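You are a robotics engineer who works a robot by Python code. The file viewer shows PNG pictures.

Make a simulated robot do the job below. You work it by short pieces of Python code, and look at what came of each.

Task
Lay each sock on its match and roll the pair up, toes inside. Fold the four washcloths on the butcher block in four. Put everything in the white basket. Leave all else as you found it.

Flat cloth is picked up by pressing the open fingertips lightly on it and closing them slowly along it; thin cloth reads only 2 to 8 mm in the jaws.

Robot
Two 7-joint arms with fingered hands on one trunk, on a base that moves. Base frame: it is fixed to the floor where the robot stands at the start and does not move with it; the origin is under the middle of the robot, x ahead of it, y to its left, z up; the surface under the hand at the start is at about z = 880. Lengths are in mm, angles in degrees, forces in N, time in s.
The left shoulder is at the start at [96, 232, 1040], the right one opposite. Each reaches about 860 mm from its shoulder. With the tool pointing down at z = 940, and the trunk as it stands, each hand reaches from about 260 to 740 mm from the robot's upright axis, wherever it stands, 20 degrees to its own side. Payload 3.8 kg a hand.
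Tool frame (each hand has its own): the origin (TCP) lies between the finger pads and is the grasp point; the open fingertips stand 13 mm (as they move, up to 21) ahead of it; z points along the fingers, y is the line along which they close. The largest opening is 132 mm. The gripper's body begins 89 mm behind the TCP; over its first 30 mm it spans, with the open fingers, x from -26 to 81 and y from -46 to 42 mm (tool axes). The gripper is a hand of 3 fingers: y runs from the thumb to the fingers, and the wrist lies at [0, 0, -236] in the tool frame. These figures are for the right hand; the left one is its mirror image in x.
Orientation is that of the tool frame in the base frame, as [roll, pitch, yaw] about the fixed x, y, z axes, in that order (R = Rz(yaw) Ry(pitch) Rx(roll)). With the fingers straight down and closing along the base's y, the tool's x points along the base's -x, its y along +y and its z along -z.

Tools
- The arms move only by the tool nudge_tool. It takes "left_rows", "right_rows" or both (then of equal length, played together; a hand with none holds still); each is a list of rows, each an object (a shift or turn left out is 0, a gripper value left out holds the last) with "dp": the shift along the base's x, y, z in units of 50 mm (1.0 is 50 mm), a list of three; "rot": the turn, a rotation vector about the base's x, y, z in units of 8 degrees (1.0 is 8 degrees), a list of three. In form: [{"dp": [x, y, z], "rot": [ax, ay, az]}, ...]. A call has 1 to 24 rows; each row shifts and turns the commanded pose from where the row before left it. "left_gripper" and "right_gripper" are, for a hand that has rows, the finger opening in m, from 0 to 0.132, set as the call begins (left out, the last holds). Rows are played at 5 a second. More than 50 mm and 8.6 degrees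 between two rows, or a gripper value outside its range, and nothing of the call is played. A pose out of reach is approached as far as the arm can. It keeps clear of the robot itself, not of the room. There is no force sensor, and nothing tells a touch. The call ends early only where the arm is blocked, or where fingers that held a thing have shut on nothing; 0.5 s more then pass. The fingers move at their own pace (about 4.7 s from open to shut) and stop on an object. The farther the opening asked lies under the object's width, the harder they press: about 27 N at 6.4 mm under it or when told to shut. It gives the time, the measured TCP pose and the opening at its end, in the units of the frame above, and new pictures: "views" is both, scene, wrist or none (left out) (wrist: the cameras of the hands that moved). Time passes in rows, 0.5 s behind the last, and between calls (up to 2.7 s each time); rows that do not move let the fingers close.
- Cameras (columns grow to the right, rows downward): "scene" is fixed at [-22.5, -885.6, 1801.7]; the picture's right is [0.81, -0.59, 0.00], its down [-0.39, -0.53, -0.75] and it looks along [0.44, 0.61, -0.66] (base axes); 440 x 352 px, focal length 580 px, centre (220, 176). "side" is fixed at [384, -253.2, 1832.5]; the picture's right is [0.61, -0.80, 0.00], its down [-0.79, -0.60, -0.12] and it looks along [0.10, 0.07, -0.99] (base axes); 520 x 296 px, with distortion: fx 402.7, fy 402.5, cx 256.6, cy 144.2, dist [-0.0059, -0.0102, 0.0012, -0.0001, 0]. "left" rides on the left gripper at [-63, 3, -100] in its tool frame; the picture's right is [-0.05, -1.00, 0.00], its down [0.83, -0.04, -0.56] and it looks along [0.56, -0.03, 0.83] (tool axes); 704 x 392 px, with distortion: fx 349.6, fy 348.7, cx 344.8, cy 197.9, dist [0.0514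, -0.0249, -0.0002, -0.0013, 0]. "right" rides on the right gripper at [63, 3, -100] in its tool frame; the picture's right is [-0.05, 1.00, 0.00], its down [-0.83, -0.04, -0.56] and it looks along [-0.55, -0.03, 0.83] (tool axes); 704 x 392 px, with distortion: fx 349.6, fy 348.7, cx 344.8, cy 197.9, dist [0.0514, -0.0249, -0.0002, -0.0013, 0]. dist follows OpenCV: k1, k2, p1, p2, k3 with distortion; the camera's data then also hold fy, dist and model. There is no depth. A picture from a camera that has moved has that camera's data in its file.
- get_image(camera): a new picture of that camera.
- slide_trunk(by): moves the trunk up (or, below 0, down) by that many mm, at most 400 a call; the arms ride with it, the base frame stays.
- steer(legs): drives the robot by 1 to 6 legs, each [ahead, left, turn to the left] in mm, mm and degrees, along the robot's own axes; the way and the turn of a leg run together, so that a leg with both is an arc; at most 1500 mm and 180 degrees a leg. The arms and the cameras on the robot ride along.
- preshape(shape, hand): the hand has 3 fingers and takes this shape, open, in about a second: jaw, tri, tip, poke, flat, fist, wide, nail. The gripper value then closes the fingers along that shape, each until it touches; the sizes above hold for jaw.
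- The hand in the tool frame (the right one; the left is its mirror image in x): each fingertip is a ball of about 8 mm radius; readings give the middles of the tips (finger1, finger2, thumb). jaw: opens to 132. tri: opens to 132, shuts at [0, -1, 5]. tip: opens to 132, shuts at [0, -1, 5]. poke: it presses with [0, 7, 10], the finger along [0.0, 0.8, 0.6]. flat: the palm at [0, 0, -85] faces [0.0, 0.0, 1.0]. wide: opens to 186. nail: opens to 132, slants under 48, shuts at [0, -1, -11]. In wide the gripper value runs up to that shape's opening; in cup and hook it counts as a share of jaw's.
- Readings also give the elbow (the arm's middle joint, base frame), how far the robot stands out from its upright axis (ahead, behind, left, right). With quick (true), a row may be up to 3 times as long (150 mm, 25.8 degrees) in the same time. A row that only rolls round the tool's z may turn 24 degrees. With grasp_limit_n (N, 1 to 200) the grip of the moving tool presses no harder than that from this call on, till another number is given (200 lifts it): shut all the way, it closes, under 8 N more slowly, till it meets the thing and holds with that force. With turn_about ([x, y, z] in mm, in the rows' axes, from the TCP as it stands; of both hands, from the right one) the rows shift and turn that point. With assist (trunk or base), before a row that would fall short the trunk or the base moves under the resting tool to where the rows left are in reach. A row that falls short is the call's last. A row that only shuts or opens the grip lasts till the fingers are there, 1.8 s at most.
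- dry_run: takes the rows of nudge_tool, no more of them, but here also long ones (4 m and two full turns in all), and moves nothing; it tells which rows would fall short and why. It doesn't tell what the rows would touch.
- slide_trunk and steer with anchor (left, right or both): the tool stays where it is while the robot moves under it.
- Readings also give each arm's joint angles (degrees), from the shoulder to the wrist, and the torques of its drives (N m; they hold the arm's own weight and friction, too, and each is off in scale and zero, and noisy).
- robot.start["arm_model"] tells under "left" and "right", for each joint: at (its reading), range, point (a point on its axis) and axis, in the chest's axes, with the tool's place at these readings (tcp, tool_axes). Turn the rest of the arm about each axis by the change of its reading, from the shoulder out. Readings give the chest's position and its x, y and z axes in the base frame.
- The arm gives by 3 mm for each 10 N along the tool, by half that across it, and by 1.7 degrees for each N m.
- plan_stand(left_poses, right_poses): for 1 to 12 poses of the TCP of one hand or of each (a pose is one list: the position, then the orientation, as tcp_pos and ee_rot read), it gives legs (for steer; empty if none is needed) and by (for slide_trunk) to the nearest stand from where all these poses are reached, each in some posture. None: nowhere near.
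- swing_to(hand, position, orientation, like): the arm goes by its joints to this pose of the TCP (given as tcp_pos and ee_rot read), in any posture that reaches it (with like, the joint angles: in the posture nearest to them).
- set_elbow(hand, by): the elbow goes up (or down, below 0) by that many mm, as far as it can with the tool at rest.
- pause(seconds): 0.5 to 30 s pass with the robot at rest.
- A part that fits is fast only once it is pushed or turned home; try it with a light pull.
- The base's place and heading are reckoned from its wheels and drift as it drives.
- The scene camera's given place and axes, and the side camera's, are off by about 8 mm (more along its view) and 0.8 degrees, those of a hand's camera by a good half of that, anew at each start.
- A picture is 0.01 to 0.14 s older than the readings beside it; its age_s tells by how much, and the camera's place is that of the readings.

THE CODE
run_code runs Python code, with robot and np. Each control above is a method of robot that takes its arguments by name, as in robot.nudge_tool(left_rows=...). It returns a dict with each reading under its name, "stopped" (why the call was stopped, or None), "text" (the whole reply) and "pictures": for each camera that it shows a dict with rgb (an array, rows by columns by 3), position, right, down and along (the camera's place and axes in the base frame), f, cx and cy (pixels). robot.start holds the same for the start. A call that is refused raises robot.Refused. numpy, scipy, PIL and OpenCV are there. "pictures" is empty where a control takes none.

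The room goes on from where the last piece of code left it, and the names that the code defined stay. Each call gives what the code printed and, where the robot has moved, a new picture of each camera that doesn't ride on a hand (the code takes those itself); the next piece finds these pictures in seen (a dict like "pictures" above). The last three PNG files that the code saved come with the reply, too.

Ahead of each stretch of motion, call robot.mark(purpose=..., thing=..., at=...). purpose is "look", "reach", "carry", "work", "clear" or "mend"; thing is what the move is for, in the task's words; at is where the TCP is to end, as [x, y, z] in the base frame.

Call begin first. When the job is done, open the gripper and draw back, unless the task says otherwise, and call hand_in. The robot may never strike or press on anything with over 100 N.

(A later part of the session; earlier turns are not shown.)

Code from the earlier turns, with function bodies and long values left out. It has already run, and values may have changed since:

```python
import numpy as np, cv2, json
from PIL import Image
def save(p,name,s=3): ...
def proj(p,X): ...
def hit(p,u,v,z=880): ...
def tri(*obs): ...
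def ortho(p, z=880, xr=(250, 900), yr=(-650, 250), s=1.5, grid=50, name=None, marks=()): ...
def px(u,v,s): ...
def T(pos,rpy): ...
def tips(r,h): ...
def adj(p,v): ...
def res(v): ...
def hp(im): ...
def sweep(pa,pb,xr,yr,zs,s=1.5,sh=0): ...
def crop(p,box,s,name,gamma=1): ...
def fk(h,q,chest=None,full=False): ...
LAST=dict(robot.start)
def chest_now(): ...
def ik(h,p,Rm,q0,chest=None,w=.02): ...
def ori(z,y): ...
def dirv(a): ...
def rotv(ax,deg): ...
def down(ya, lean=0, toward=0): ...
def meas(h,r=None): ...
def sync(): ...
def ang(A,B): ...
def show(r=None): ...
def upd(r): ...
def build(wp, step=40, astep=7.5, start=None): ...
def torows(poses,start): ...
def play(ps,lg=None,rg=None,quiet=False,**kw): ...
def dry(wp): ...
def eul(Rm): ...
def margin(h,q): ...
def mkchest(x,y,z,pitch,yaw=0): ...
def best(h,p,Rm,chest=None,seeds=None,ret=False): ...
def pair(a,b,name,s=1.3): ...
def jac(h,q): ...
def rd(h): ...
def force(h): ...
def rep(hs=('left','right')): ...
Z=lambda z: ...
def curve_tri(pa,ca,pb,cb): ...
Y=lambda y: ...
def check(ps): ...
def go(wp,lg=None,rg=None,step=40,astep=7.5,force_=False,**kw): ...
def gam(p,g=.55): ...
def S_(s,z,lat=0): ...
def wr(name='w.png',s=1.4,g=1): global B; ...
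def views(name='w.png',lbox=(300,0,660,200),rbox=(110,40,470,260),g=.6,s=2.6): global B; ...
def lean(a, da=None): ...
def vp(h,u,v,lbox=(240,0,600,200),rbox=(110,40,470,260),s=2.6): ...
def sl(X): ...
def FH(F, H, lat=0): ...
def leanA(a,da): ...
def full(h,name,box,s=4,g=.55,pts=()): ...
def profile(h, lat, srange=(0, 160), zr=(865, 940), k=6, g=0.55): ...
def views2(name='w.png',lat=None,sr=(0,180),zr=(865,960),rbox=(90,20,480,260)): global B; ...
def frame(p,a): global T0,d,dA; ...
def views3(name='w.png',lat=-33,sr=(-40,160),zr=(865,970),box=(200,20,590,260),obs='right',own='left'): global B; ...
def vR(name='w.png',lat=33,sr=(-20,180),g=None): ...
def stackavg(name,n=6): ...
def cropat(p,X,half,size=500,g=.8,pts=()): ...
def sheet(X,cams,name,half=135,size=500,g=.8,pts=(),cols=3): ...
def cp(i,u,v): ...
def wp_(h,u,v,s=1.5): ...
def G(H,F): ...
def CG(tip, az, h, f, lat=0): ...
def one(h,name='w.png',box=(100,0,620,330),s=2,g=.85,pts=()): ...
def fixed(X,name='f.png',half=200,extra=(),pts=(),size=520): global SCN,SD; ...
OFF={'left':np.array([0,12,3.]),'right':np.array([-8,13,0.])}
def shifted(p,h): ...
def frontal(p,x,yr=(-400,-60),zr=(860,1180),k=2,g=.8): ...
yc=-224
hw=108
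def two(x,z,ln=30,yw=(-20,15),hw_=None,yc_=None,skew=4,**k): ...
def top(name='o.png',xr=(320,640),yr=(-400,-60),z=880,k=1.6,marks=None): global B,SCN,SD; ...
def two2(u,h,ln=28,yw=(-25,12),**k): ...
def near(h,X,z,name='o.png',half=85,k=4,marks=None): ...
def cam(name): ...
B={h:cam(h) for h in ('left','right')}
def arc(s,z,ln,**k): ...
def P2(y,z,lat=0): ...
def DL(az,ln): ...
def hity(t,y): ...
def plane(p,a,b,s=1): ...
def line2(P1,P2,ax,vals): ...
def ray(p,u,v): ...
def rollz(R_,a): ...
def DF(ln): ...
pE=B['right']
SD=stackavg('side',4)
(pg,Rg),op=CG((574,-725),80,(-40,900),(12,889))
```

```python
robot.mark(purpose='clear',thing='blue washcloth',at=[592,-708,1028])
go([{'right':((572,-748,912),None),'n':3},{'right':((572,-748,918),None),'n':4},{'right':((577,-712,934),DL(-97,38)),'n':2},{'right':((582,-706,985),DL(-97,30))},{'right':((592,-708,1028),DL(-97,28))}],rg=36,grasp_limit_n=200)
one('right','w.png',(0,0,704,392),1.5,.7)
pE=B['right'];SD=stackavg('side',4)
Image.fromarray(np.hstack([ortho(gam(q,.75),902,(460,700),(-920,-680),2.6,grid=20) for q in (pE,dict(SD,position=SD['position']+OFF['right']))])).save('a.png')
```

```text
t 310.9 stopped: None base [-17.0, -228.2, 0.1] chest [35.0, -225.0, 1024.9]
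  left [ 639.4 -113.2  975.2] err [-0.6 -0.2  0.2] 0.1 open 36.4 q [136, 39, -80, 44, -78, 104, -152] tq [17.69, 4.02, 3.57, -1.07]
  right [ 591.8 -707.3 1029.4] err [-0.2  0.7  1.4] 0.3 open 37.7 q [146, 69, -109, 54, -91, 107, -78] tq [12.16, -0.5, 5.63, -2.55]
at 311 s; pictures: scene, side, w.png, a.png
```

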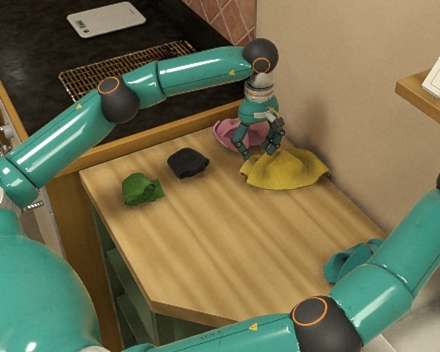

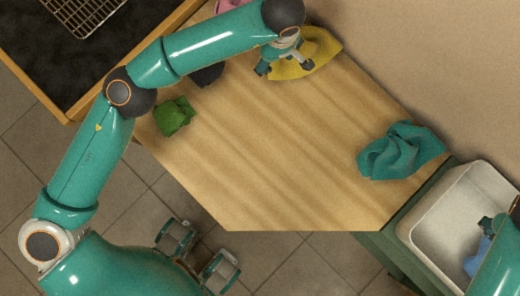

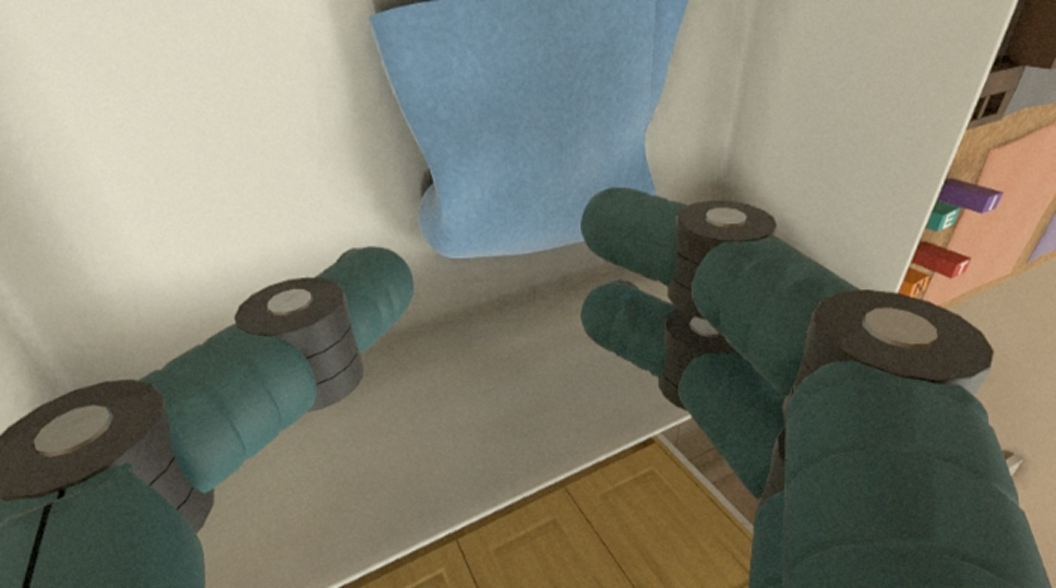

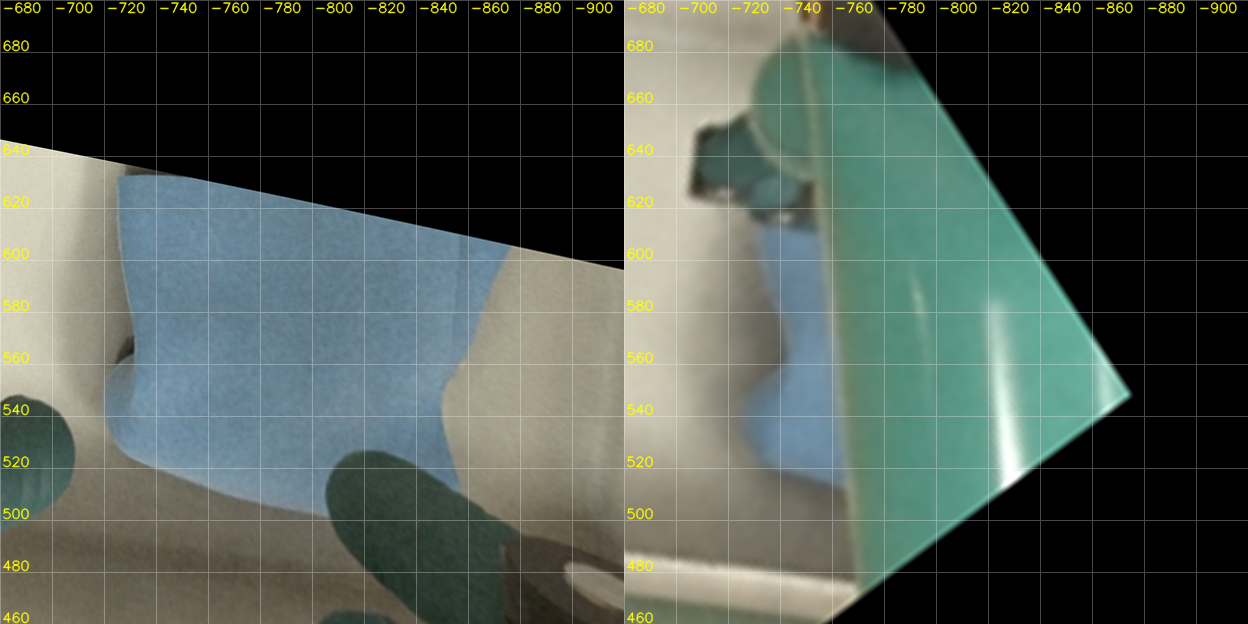

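```python
A=np.array([612,-110.5])
(pg,Rg),op=CG(A,-13,(6,887.5),(55,887.5));print(pg,op)
pRs=np.array([500,-400,1030.]);RRs=down(280,15,0)
robot.mark(purpose='reach',thing='yellow washcloth',at=list(pg))
go([{'right':((570,-650,1055),down(266,28,-70)),'n':2},{'right':((530,-540,1060),down(272,22,-30)),'left':(pg+Z(45),Rg),'n':3},{'right':(pRs,RRs),'left':(pg+Z(3),Rg),'n':4}],lg=op)
print(tips(LAST,'left').round(1))
one('left','w.png',(0,0,704,392),1.6,.8)
```

```text
[ 642.69265704 -117.58595821  892.        ] 32.99999999999995
t 313.9 stopped: None base [-17.0, -228.2, 0.1] chest [34.3, -225.1, 1025.0]
  left [ 641.6 -117.9  899.1] err [-1.1 -0.3  4.1] 0.4 open 33.7 q [128, 42, -80, 53, -80, 96, -153] tq [14.3, 3.18, 2.48, -0.49]
  right [ 500.5 -399.3 1031.2] err [0.5 0.7 1.2] 0.3 open 37.7 q [152, 74, -90, 105, -71, 91, -38] tq [9.5, -0.62, 7.93, -4.04]
[[ 661.9 -135.   894.2]
 [ 667.7 -111.7  894.2]
 [ 616.5 -112.   894.4]]
at 314 s; pictures: scene, side, w.png
```

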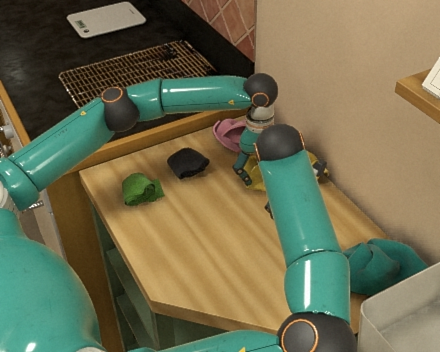

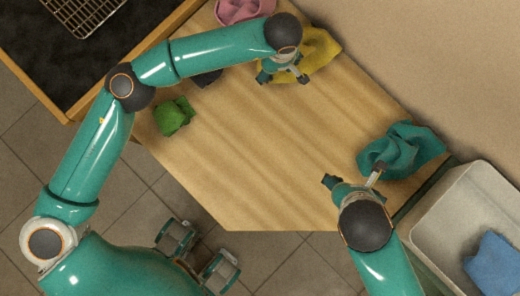

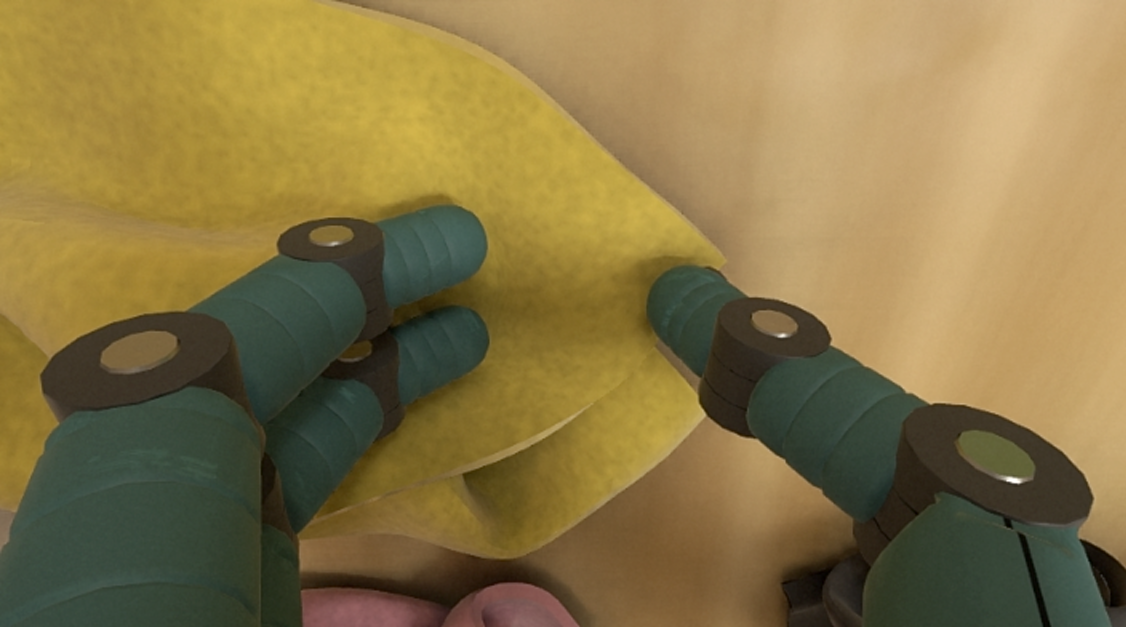

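```python
def HF(H,az,dz,span=49):
    H=np.array(H,float);return G(H,H+dirv(az)*np.sqrt(span**2-dz**2)+Z(dz))[0]
robot.mark(purpose='work',thing='yellow washcloth',at=[595,-118,892])
go([{'left':HF((620,-116,893),-13,11),'n':2},{'left':HF((620,-116,888),-13,13),'n':1},{'left':HF((566,-114,888),-13,13),'n':5}])
print(tips(LAST,'left').round(1))
one('left','w.png',(0,0,704,392),1.6,.8)
```

```text
t 316.1 stopped: None base [-17.0, -228.2, 0.1] chest [34.6, -225.2, 1025.4]
  left [ 588.6 -119.6  902.1] err [-0.2 -0.3  3. ] 0.4 open 30.9 q [128, 60, -80, 94, -88, 81, -130] tq [13.13, 1.96, 3.96, -0.85]
  right [ 501.3 -399.8 1031.4] err [1.3 0.2 1.4] 0.3 open 37.7 q [152, 74, -90, 105, -71, 91, -38] tq [9.73, -0.59, 7.94, -3.96]
[[ 610.4 -137.4  903.5]
 [ 615.8 -114.   903.3]
 [ 566.9 -114.3  892.2]]
at 316 s; pictures: scene, side, w.png
```

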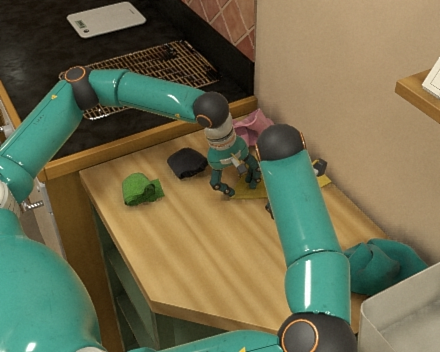

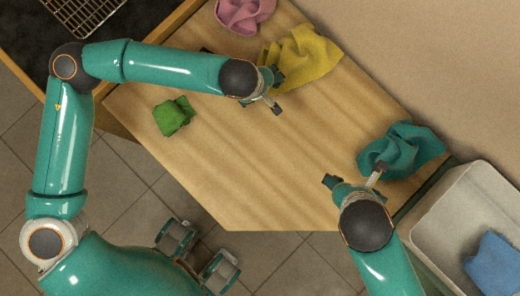

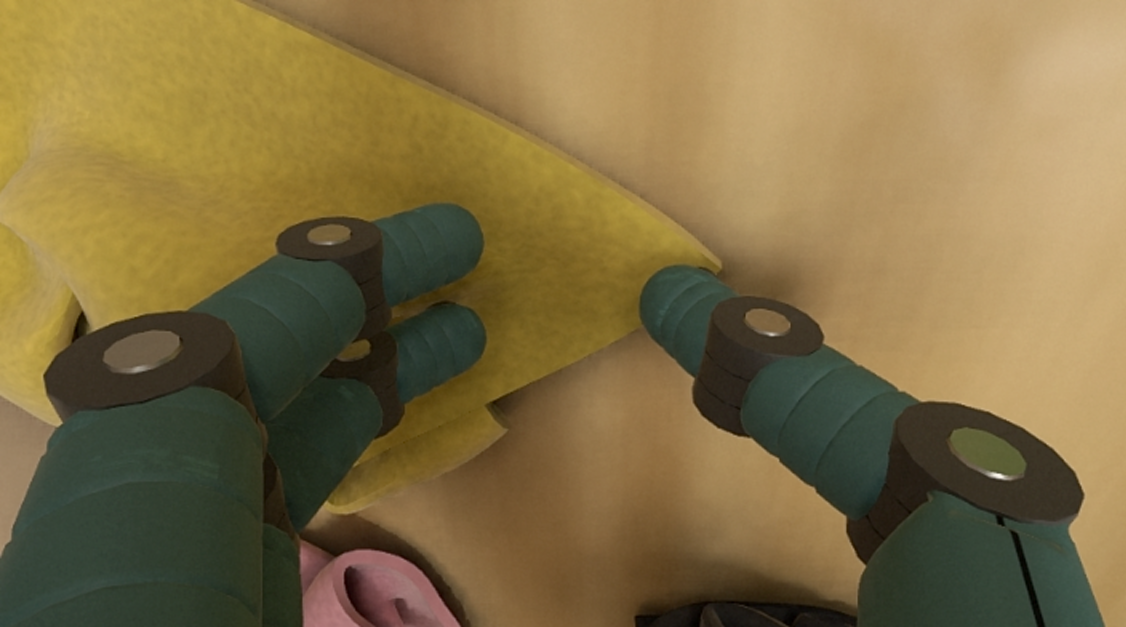

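```python
pg,Rg=HF((556,-113.5,888),-13,0,48)
robot.mark(purpose='reach',thing='yellow washcloth',at=list(pg))
go([{'left':HF((556,-113.5,888),-13,8,48),'n':1},{'left':(pg,Rg),'n':2}],quiet=True)
print(tips(LAST,'left').round(1))
go([{'left':(pg+Z(.5),Rg),'n':8}],lg=0,grasp_limit_n=25)
print(np.round(LAST['left_fingertips'],1))
one('left','w.png',(0,0,704,392),1.6,.8)
```

```text
[[ 597.3 -135.5  891.3]
 [ 603.9 -112.6  890.8]
 [ 557.4 -113.2  891.8]]
t 319.9 stopped: None base [-17.0, -228.2, 0.1] chest [34.7, -225.1, 1025.4]
  left [ 579.5 -119.3  894.6] err [-0.9 -0.2  1.6] 0.3 open 4.4 q [128, 52, -81, 77, -77, 93, -139] tq [15.25, 3.21, 4.45, -0.68]
  right [ 501.3 -399.6 1031.3] err [1.3 0.4 1.3] 0.3 open 37.7 q [152, 74, -90, 105, -71, 91, -38] tq [9.67, -0.34, 7.96, -4.04]
[[-11.9   8.1   4.1]
 [ 11.5  -1.3   0.3]
 [  0.1  -6.4   1.8]]
at 320 s; pictures: scene, side, w.png
```

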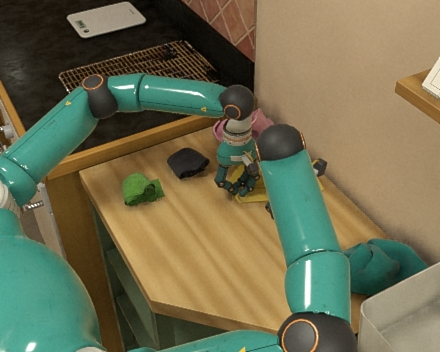

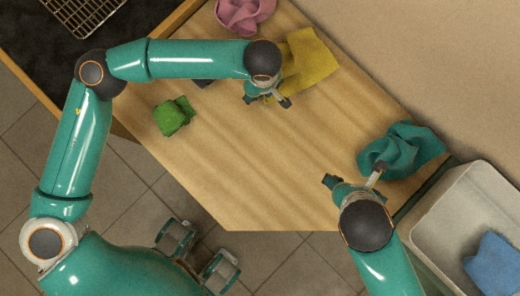

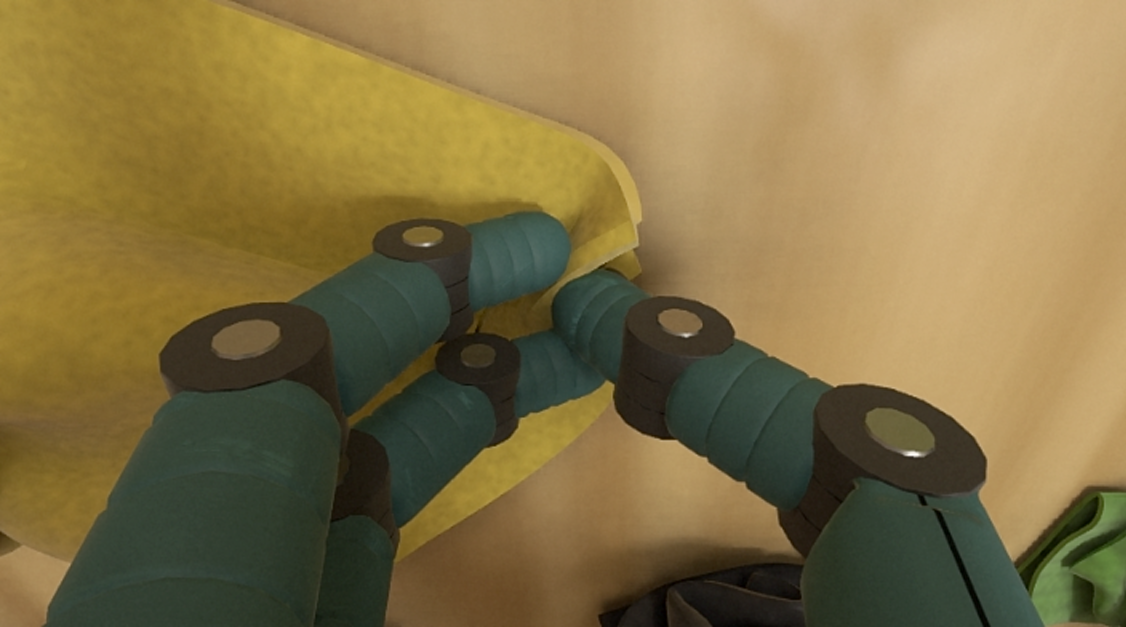

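```python
robot.mark(purpose='work',thing='yellow washcloth',at=[425,-125,975])
go([{'left':((572,-121,915),down(-13,5,-13)),'n':2},{'left':((510,-128,955),down(-15,15,-15))},{'left':((425,-125,975),down(-20,25,-20))}],step=28)
print(np.round(LAST['left_fingertips'],1))
fixed((580,-170,900),half=200,size=700)
wr('w.png',1.2,.8)
```

```text
t 322.2 stopped: None base [-17.0, -228.2, 0.1] chest [35.0, -225.1, 1024.7]
  left [ 424.2 -124.1  974.8] err [-0.8  0.9 -0.2] 0.2 open 3.1 q [138, 75, -72, 132, -82, 83, -110] tq [10.27, 0.55, 4.33, -2.97]
  right [ 501.5 -399.8 1031.4] err [1.5 0.2 1.4] 0.3 open 37.7 q [152, 74, -90, 105, -71, 91, -38] tq [9.68, -0.73, 7.85, -3.81]
[[-11.9   8.    5.1]
 [ 11.4  -2.8  -0.5]
 [  0.   -4.8   2.2]]
at 322 s; pictures: scene, side, f.png, w.png
```

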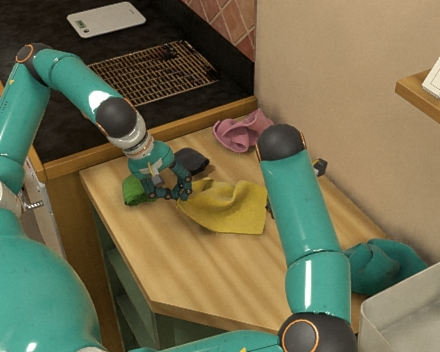

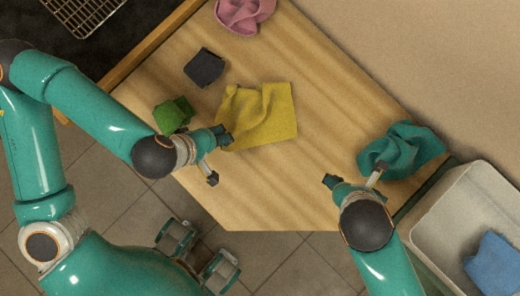

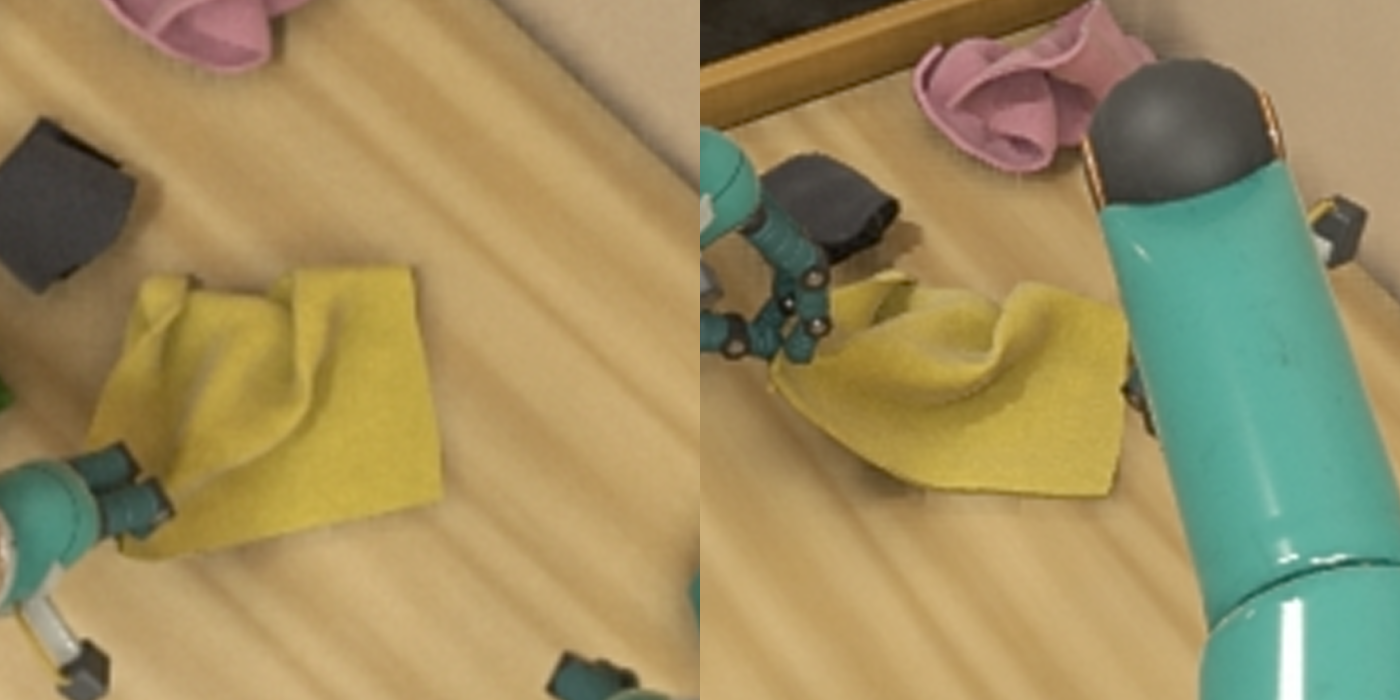

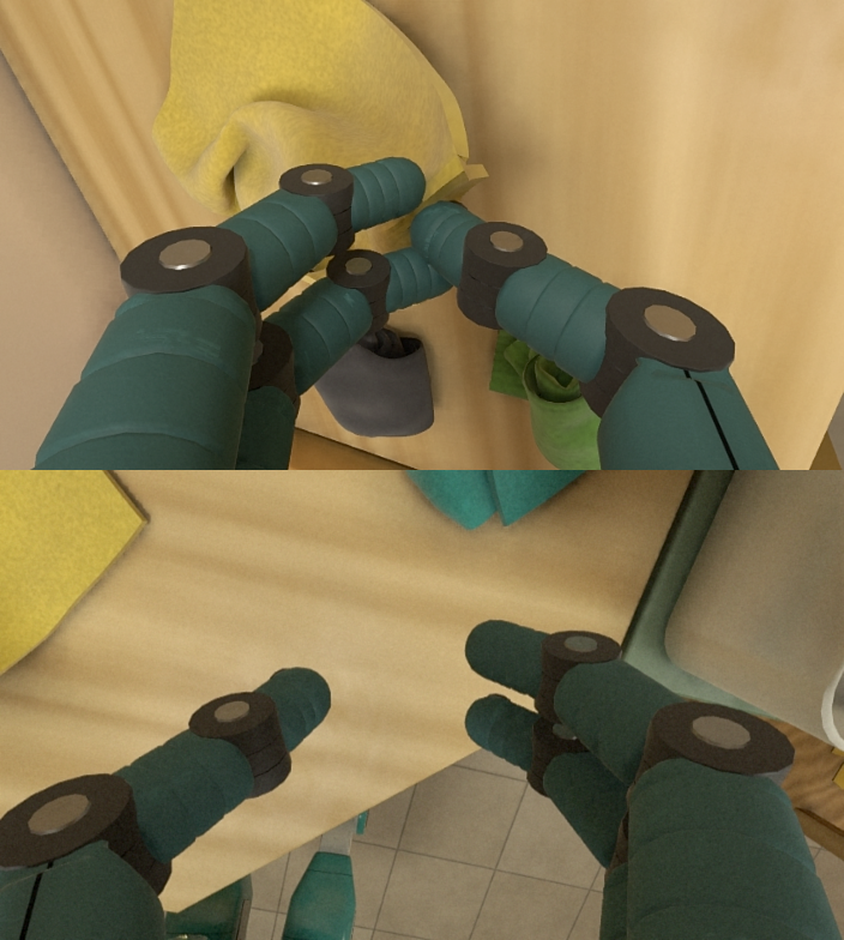

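```python
def avg(h,n=5):
    ims=[cam(h) for i in range(n)];q=dict(ims[0]);q['rgb']=np.mean([np.asarray(i['rgb'],float) for i in ims],0).astype(np.uint8);B[h]=q;return q
avg('right');avg('left');SD=stackavg('side',10);SCN=stackavg('scene',10)
def enh(im,lo=None,hi=None):
    g=im.astype(float);m=(g[...,0]-g[...,2]>70)&(g[...,1]>0.8*g[...,0]);y=g[...,0]+g[...,1]
    lo,hi=np.percentile(y[m],[25,99.5]);o=np.clip((y-lo)/(hi-lo),0,1)*255
    return np.stack([o]*3,-1).astype(np.uint8)
ims=[ortho(q,882,(480,700),(-300,-100),2.4,grid=0) for q in (SD,SCN,shifted(B['right'],'right'),shifted(B['left'],'left'))]
Image.fromarray(np.vstack([np.hstack([ortho(q,882,(480,700),(-300,-100),2.4,grid=20) for q in (SD,SCN,shifted(B['right'],'right'),shifted(B['left'],'left'))]),np.hstack([enh(i) for i in ims])])).save('a.png')
```

```text
at 322 s; pictures: a.png
```

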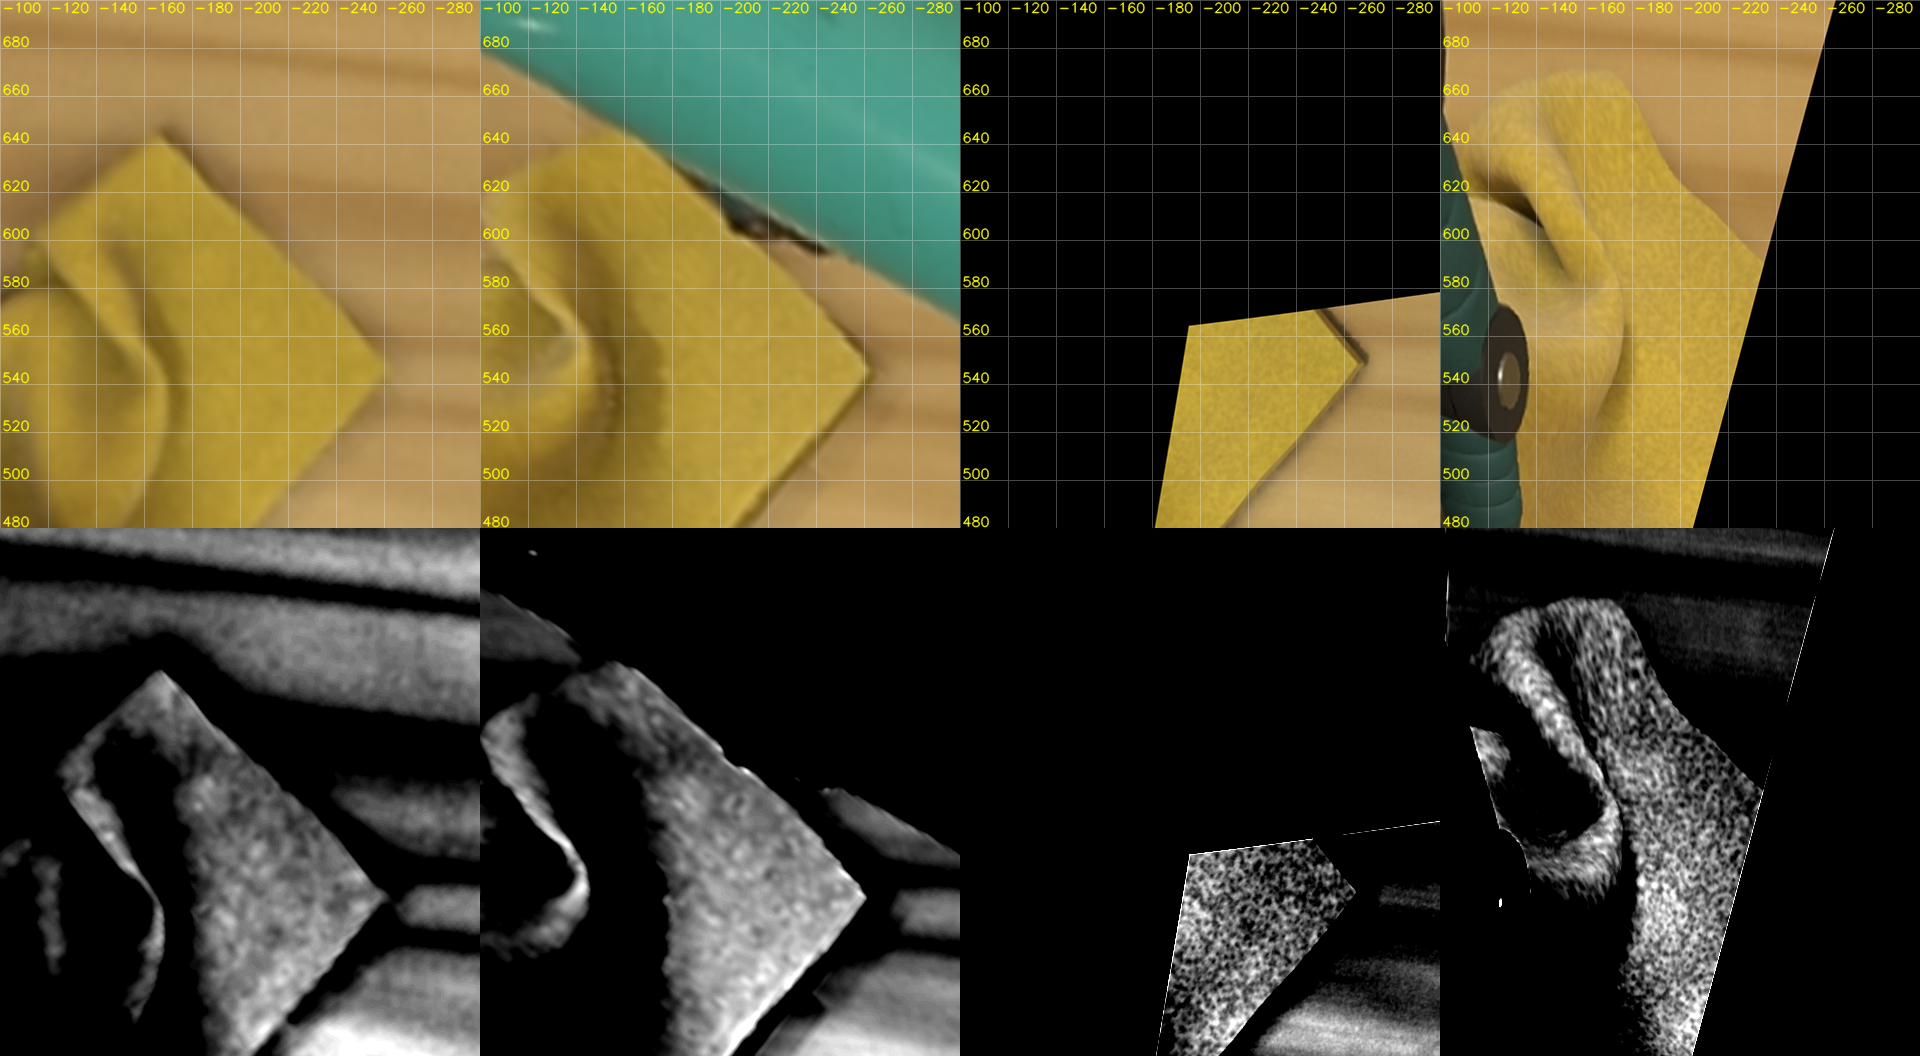

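```python
Bc=np.array([541,-252.])
(pg,Rg),op=CG(Bc,270,(-60,884),(-15,884));print(pg,op)
robot.mark(purpose='reach',thing='yellow washcloth',at=list(pg))
go([{'right':((530,-260,970),down(273,5,0))},{'right':(pg+Z(20),Rg),'n':2},{'right':(pg,Rg),'n':2}],rg=op)
print(tips(LAST,'right').round(1))
one('right','w.png',(0,0,704,392),1.6,.8)
```

```text
[ 541.  -215.5  888.5] 29.0
t 324.4 stopped: None base [-17.0, -228.2, 0.1] chest [34.8, -225.0, 1024.8]
  left [ 424.3 -124.6  975. ] err [-0.7  0.4  0. ] 0.3 open 3.1 q [138, 74, -72, 132, -82, 84, -110] tq [10.5, 1.34, 4.42, -2.61]
  right [ 542.2 -214.9  890.8] err [1.2 0.6 2.3] 0.4 open 28.9 q [139, 38, -94, 75, -67, 84, -26] tq [12.46, 2.73, 6.46, -1.7]
[[ 554.6 -237.   885.9]
 [ 530.8 -236.6  886.1]
 [ 541.8 -191.4  887.1]]
at 324 s; pictures: scene, side, w.png
```

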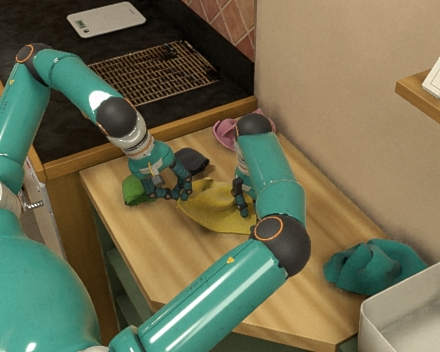

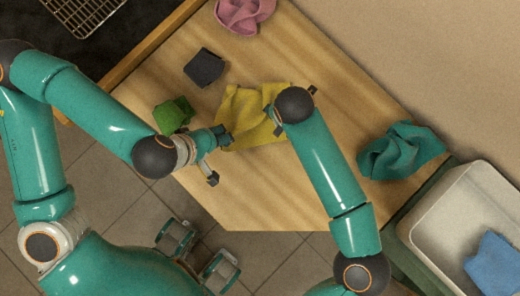

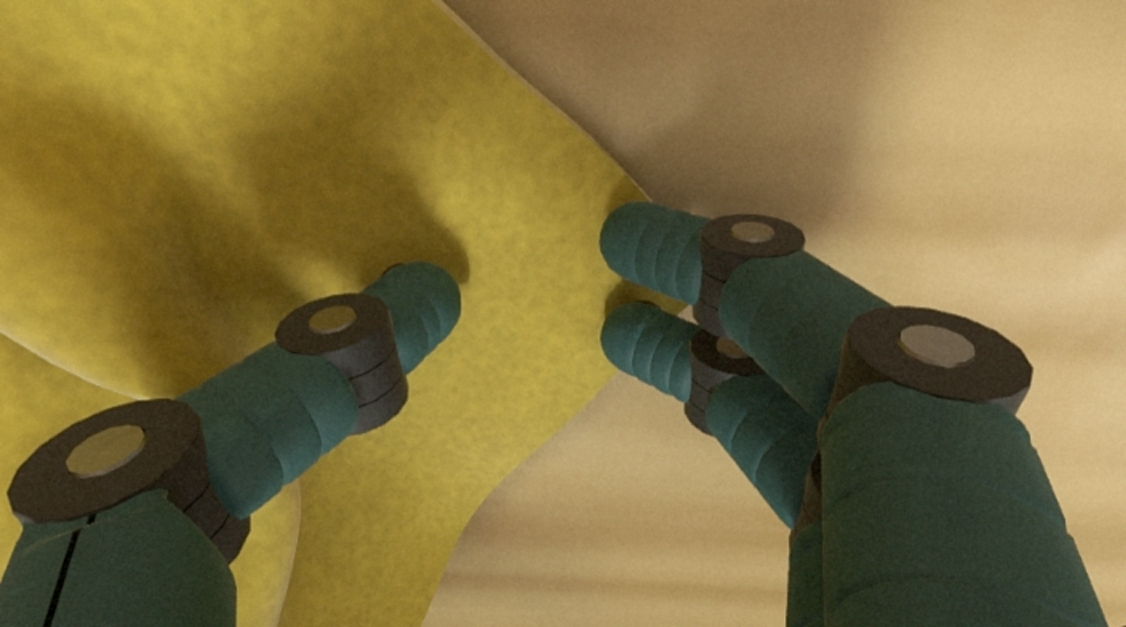

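```python
go([{'right':(pg-Z(1),Rg),'n':8}],rg=0,grasp_limit_n=25)
print(np.round(LAST['right_fingertips'],1))
one('right','w.png',(0,0,704,392),1.4,.8)
```

```text
t 328.2 stopped: None base [-17.0, -228.2, 0.1] chest [34.7, -225.2, 1024.8]
  left [ 424.2 -124.6  975. ] err [-0.8  0.4  0. ] 0.3 open 3.1 q [138, 74, -72, 132, -82, 84, -110] tq [10.89, 0.9, 4.49, -2.65]
  right [ 542.1 -214.8  890.9] err [1.1 0.7 3.4] 0.4 open 0.0 q [139, 38, -94, 75, -67, 84, -26] tq [11.47, 1.95, 6.01, -2.36]
[[ 11.2   4.4   6.3]
 [-11.4   6.9   5.1]
 [  0.5  -9.1   4.2]]
at 328 s; pictures: scene, side, w.png
```

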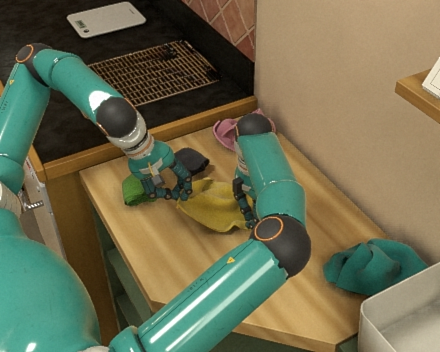

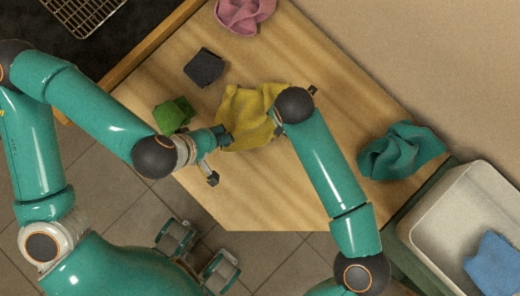

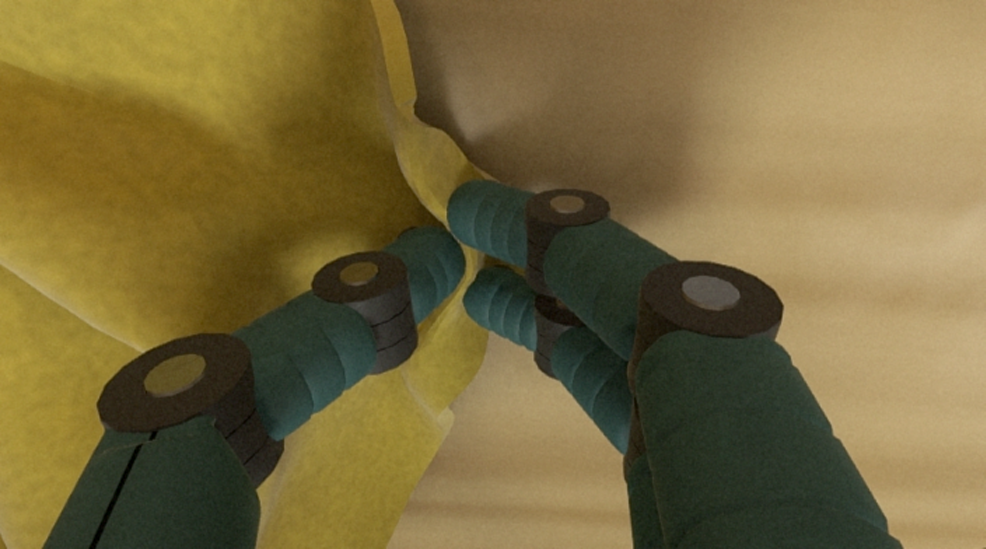

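```python
YW=[-20,205];TW=[-20,25]
def two(x,z,ln=30,skew=4,w=None,**k):
    w=hw if w is None else w
    return dict({'left':((x+skew,yc+w,z+3),down(YW[0],ln,TW[0])),'right':((x-skew,yc-w,z),down(YW[1],ln,TW[1]))},**k)
hw=103;yc=-224
robot.mark(purpose='work',thing='yellow washcloth',at=[390,-327,1150])
go([{'right':((538,-220,915),down(268,2,25)),'n':2},{'left':((425,-122,1020),down(-20,27,-20)),'right':((485,-290,990),down(240,14,25))},{'left':((410,-121,1090),down(-20,30,-20)),'right':((425,-320,1080),down(218,24,25))},two(390,1145)],step=35)
print(np.round(LAST['left_fingertips'],1),np.round(LAST['right_fingertips'],1))
fixed((410,-235,1030),half=200,size=700)
wr('w.png',1.2,.8)
```

```text
t 331.5 stopped: None base [-17.0, -228.2, 0.1] chest [35.4, -225.0, 1024.2]
  left [ 393.4 -120.2 1148.1] err [-0.6  0.8  0.1] 0.3 open 0.3 q [155, 73, -62, 115, -67, 99, -116] tq [9.31, -0.37, 3.1, -3.19]
  right [ 388.5 -326.5 1145.9] err [2.5 0.5 0.9] 0.3 open 0.0 q [155, 74, -62, 116, -65, 97, 60] tq [7.22, -0.84, 5.6, -6.02]
[[-12.1   1.    2. ]
 [ 11.9  -2.3   0.4]
 [  0.   -2.    0.3]] [[ 12.3   2.7   4.5]
 [-11.4   6.9   5.1]
 [  0.5  -7.8   4.5]]
at 335 s; pictures: scene, side, f.png, w.png
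```

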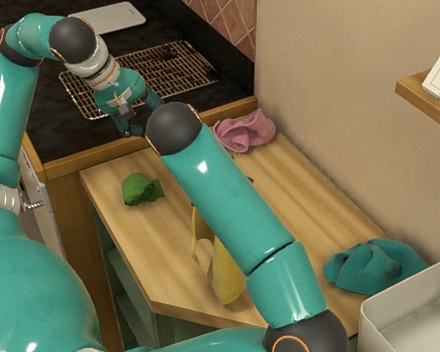

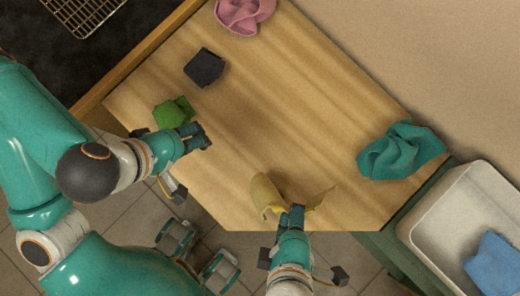

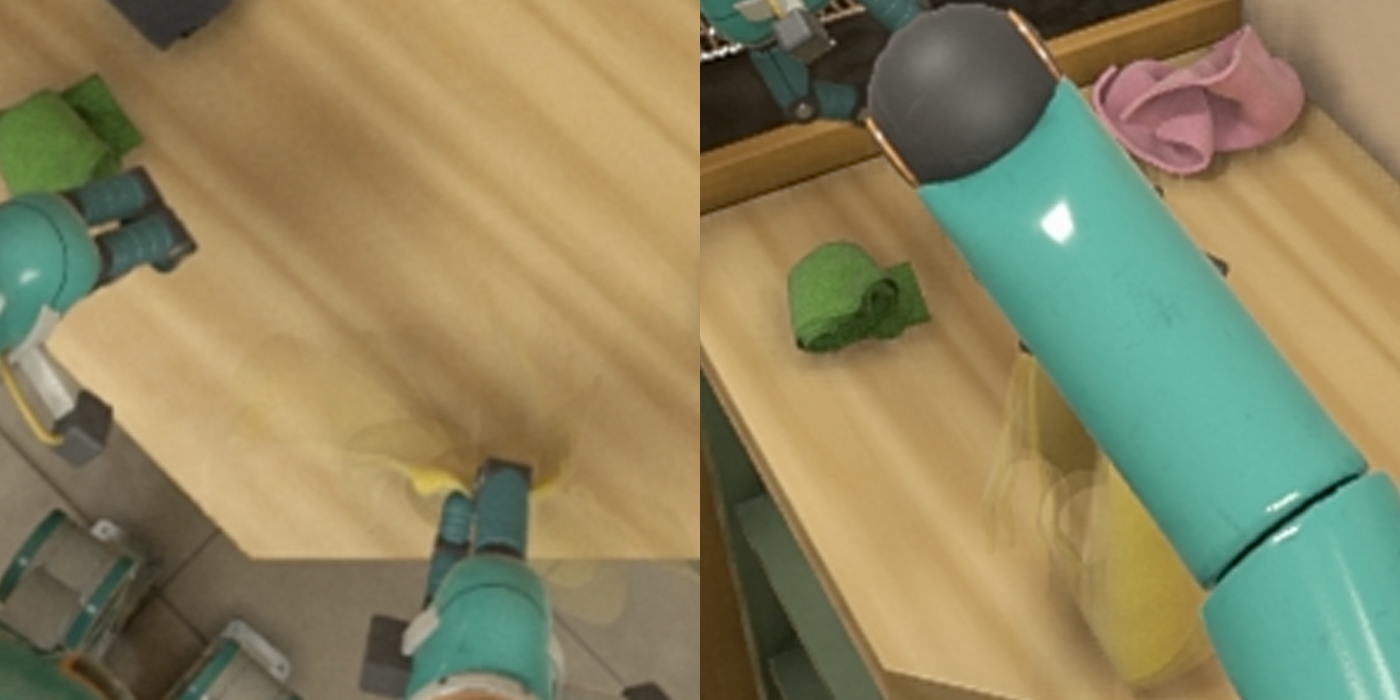

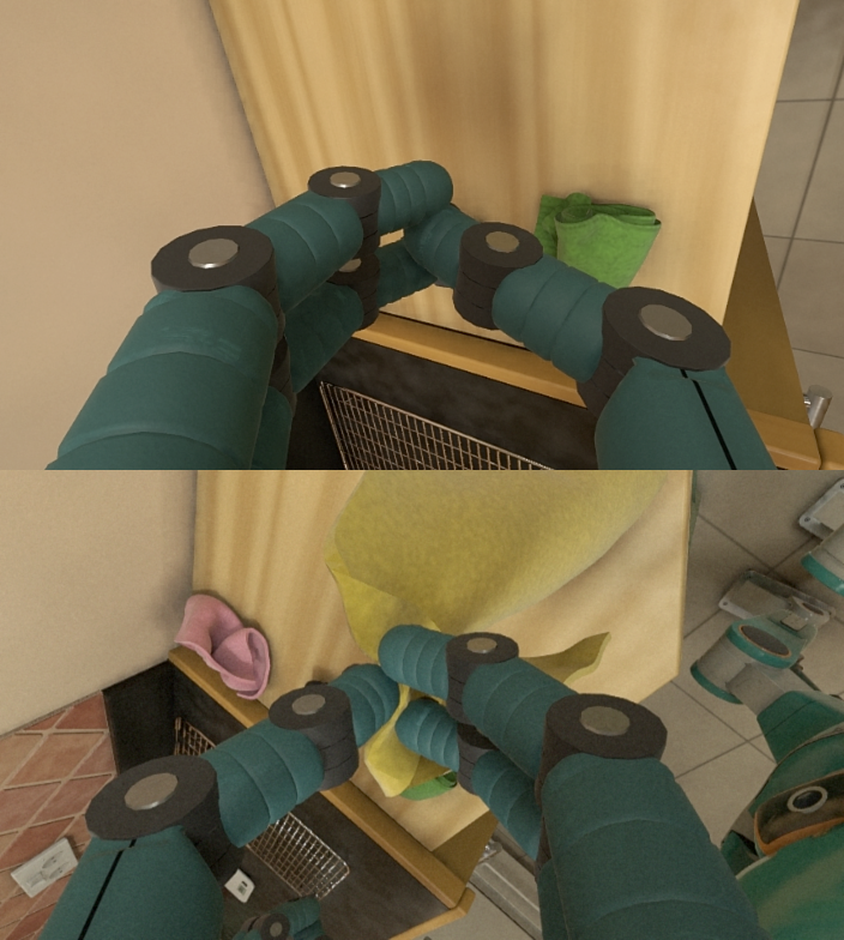

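```python
fixed((400,-330,1000),half=200,size=700)
one('right','w.png',(0,0,704,392),1.4,.8)
```

```text
at 338 s; pictures: f.png, w.png
```

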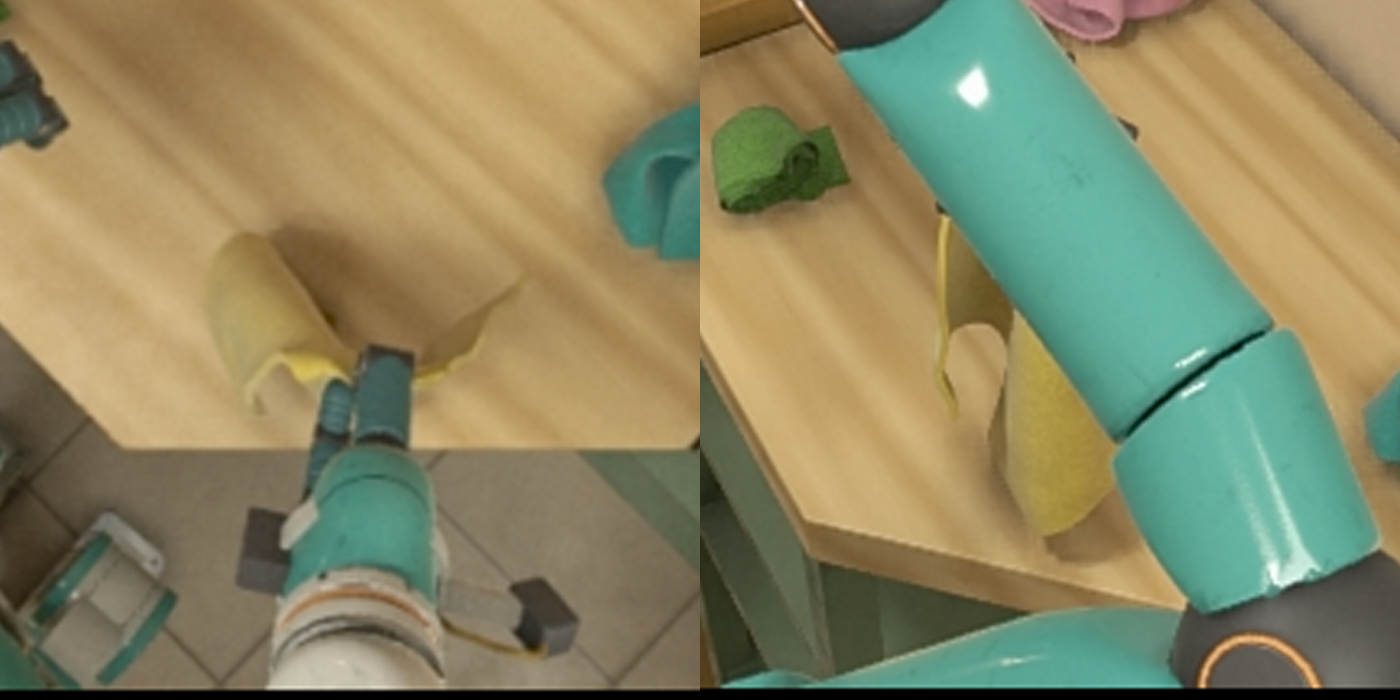

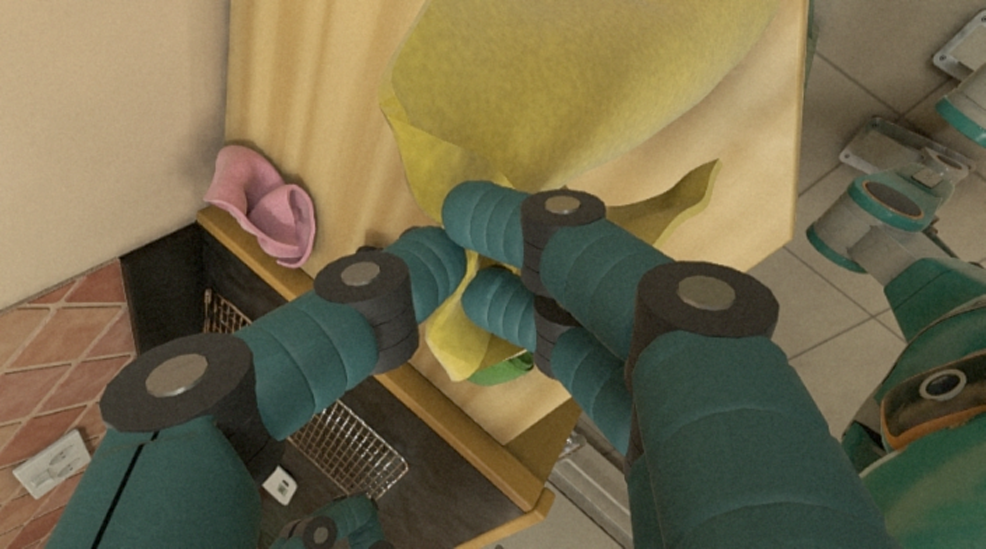

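```python
best('right',(490,-205,1185),down(205,42,40),seeds=[[150,60,-70,100,-65,95,60]])
robot.mark(purpose='mend',thing='yellow washcloth',at=[440,-340,985])
go([{'left':((385,-50,1090),down(-25,25,-25)),'right':((410,-305,1180),down(205,36,30)),'n':3},
    {'left':((385,-25,1020),down(-30,15,-30)),'right':((490,-205,1180),down(205,42,40)),'n':6},
    {'right':((494,-200,1150),down(205,40,40)),'n':3},
    {'right':((488,-220,1085),down(205,36,35)),'n':3},
    {'right':((465,-280,1020),down(205,30,30)),'n':3},
    {'right':((440,-340,985),down(205,26,25)),'n':3}],lg=36,grasp_limit_n=25)
fixed((470,-240,900),half=200,size=700)
```

```text
right [ 490. -205. 1185.] q [145.  55. -55.  96. -85.  89.  56.] minmargin 25.0 err 0.0 elbow [ 342. -558. 1201.]
t 343.0 stopped: None base [-17.0, -228.2, 0.1] chest [34.9, -225.0, 1025.1]
  left [ 384.3  -24.3 1020.7] err [-0.7  0.7  0.7] 0.4 open 33.7 q [139, 92, -66, 128, -62, 93, -138] tq [8.87, -1.06, 3.79, -3.12]
  right [ 440.8 -339.6  985.9] err [0.8 0.4 0.9] 0.3 open 0.0 q [137, 78, -72, 129, -81, 81, 59] tq [8.92, 0.31, 7.49, -4.4]
at 343 s; pictures: scene, side, f.png
```

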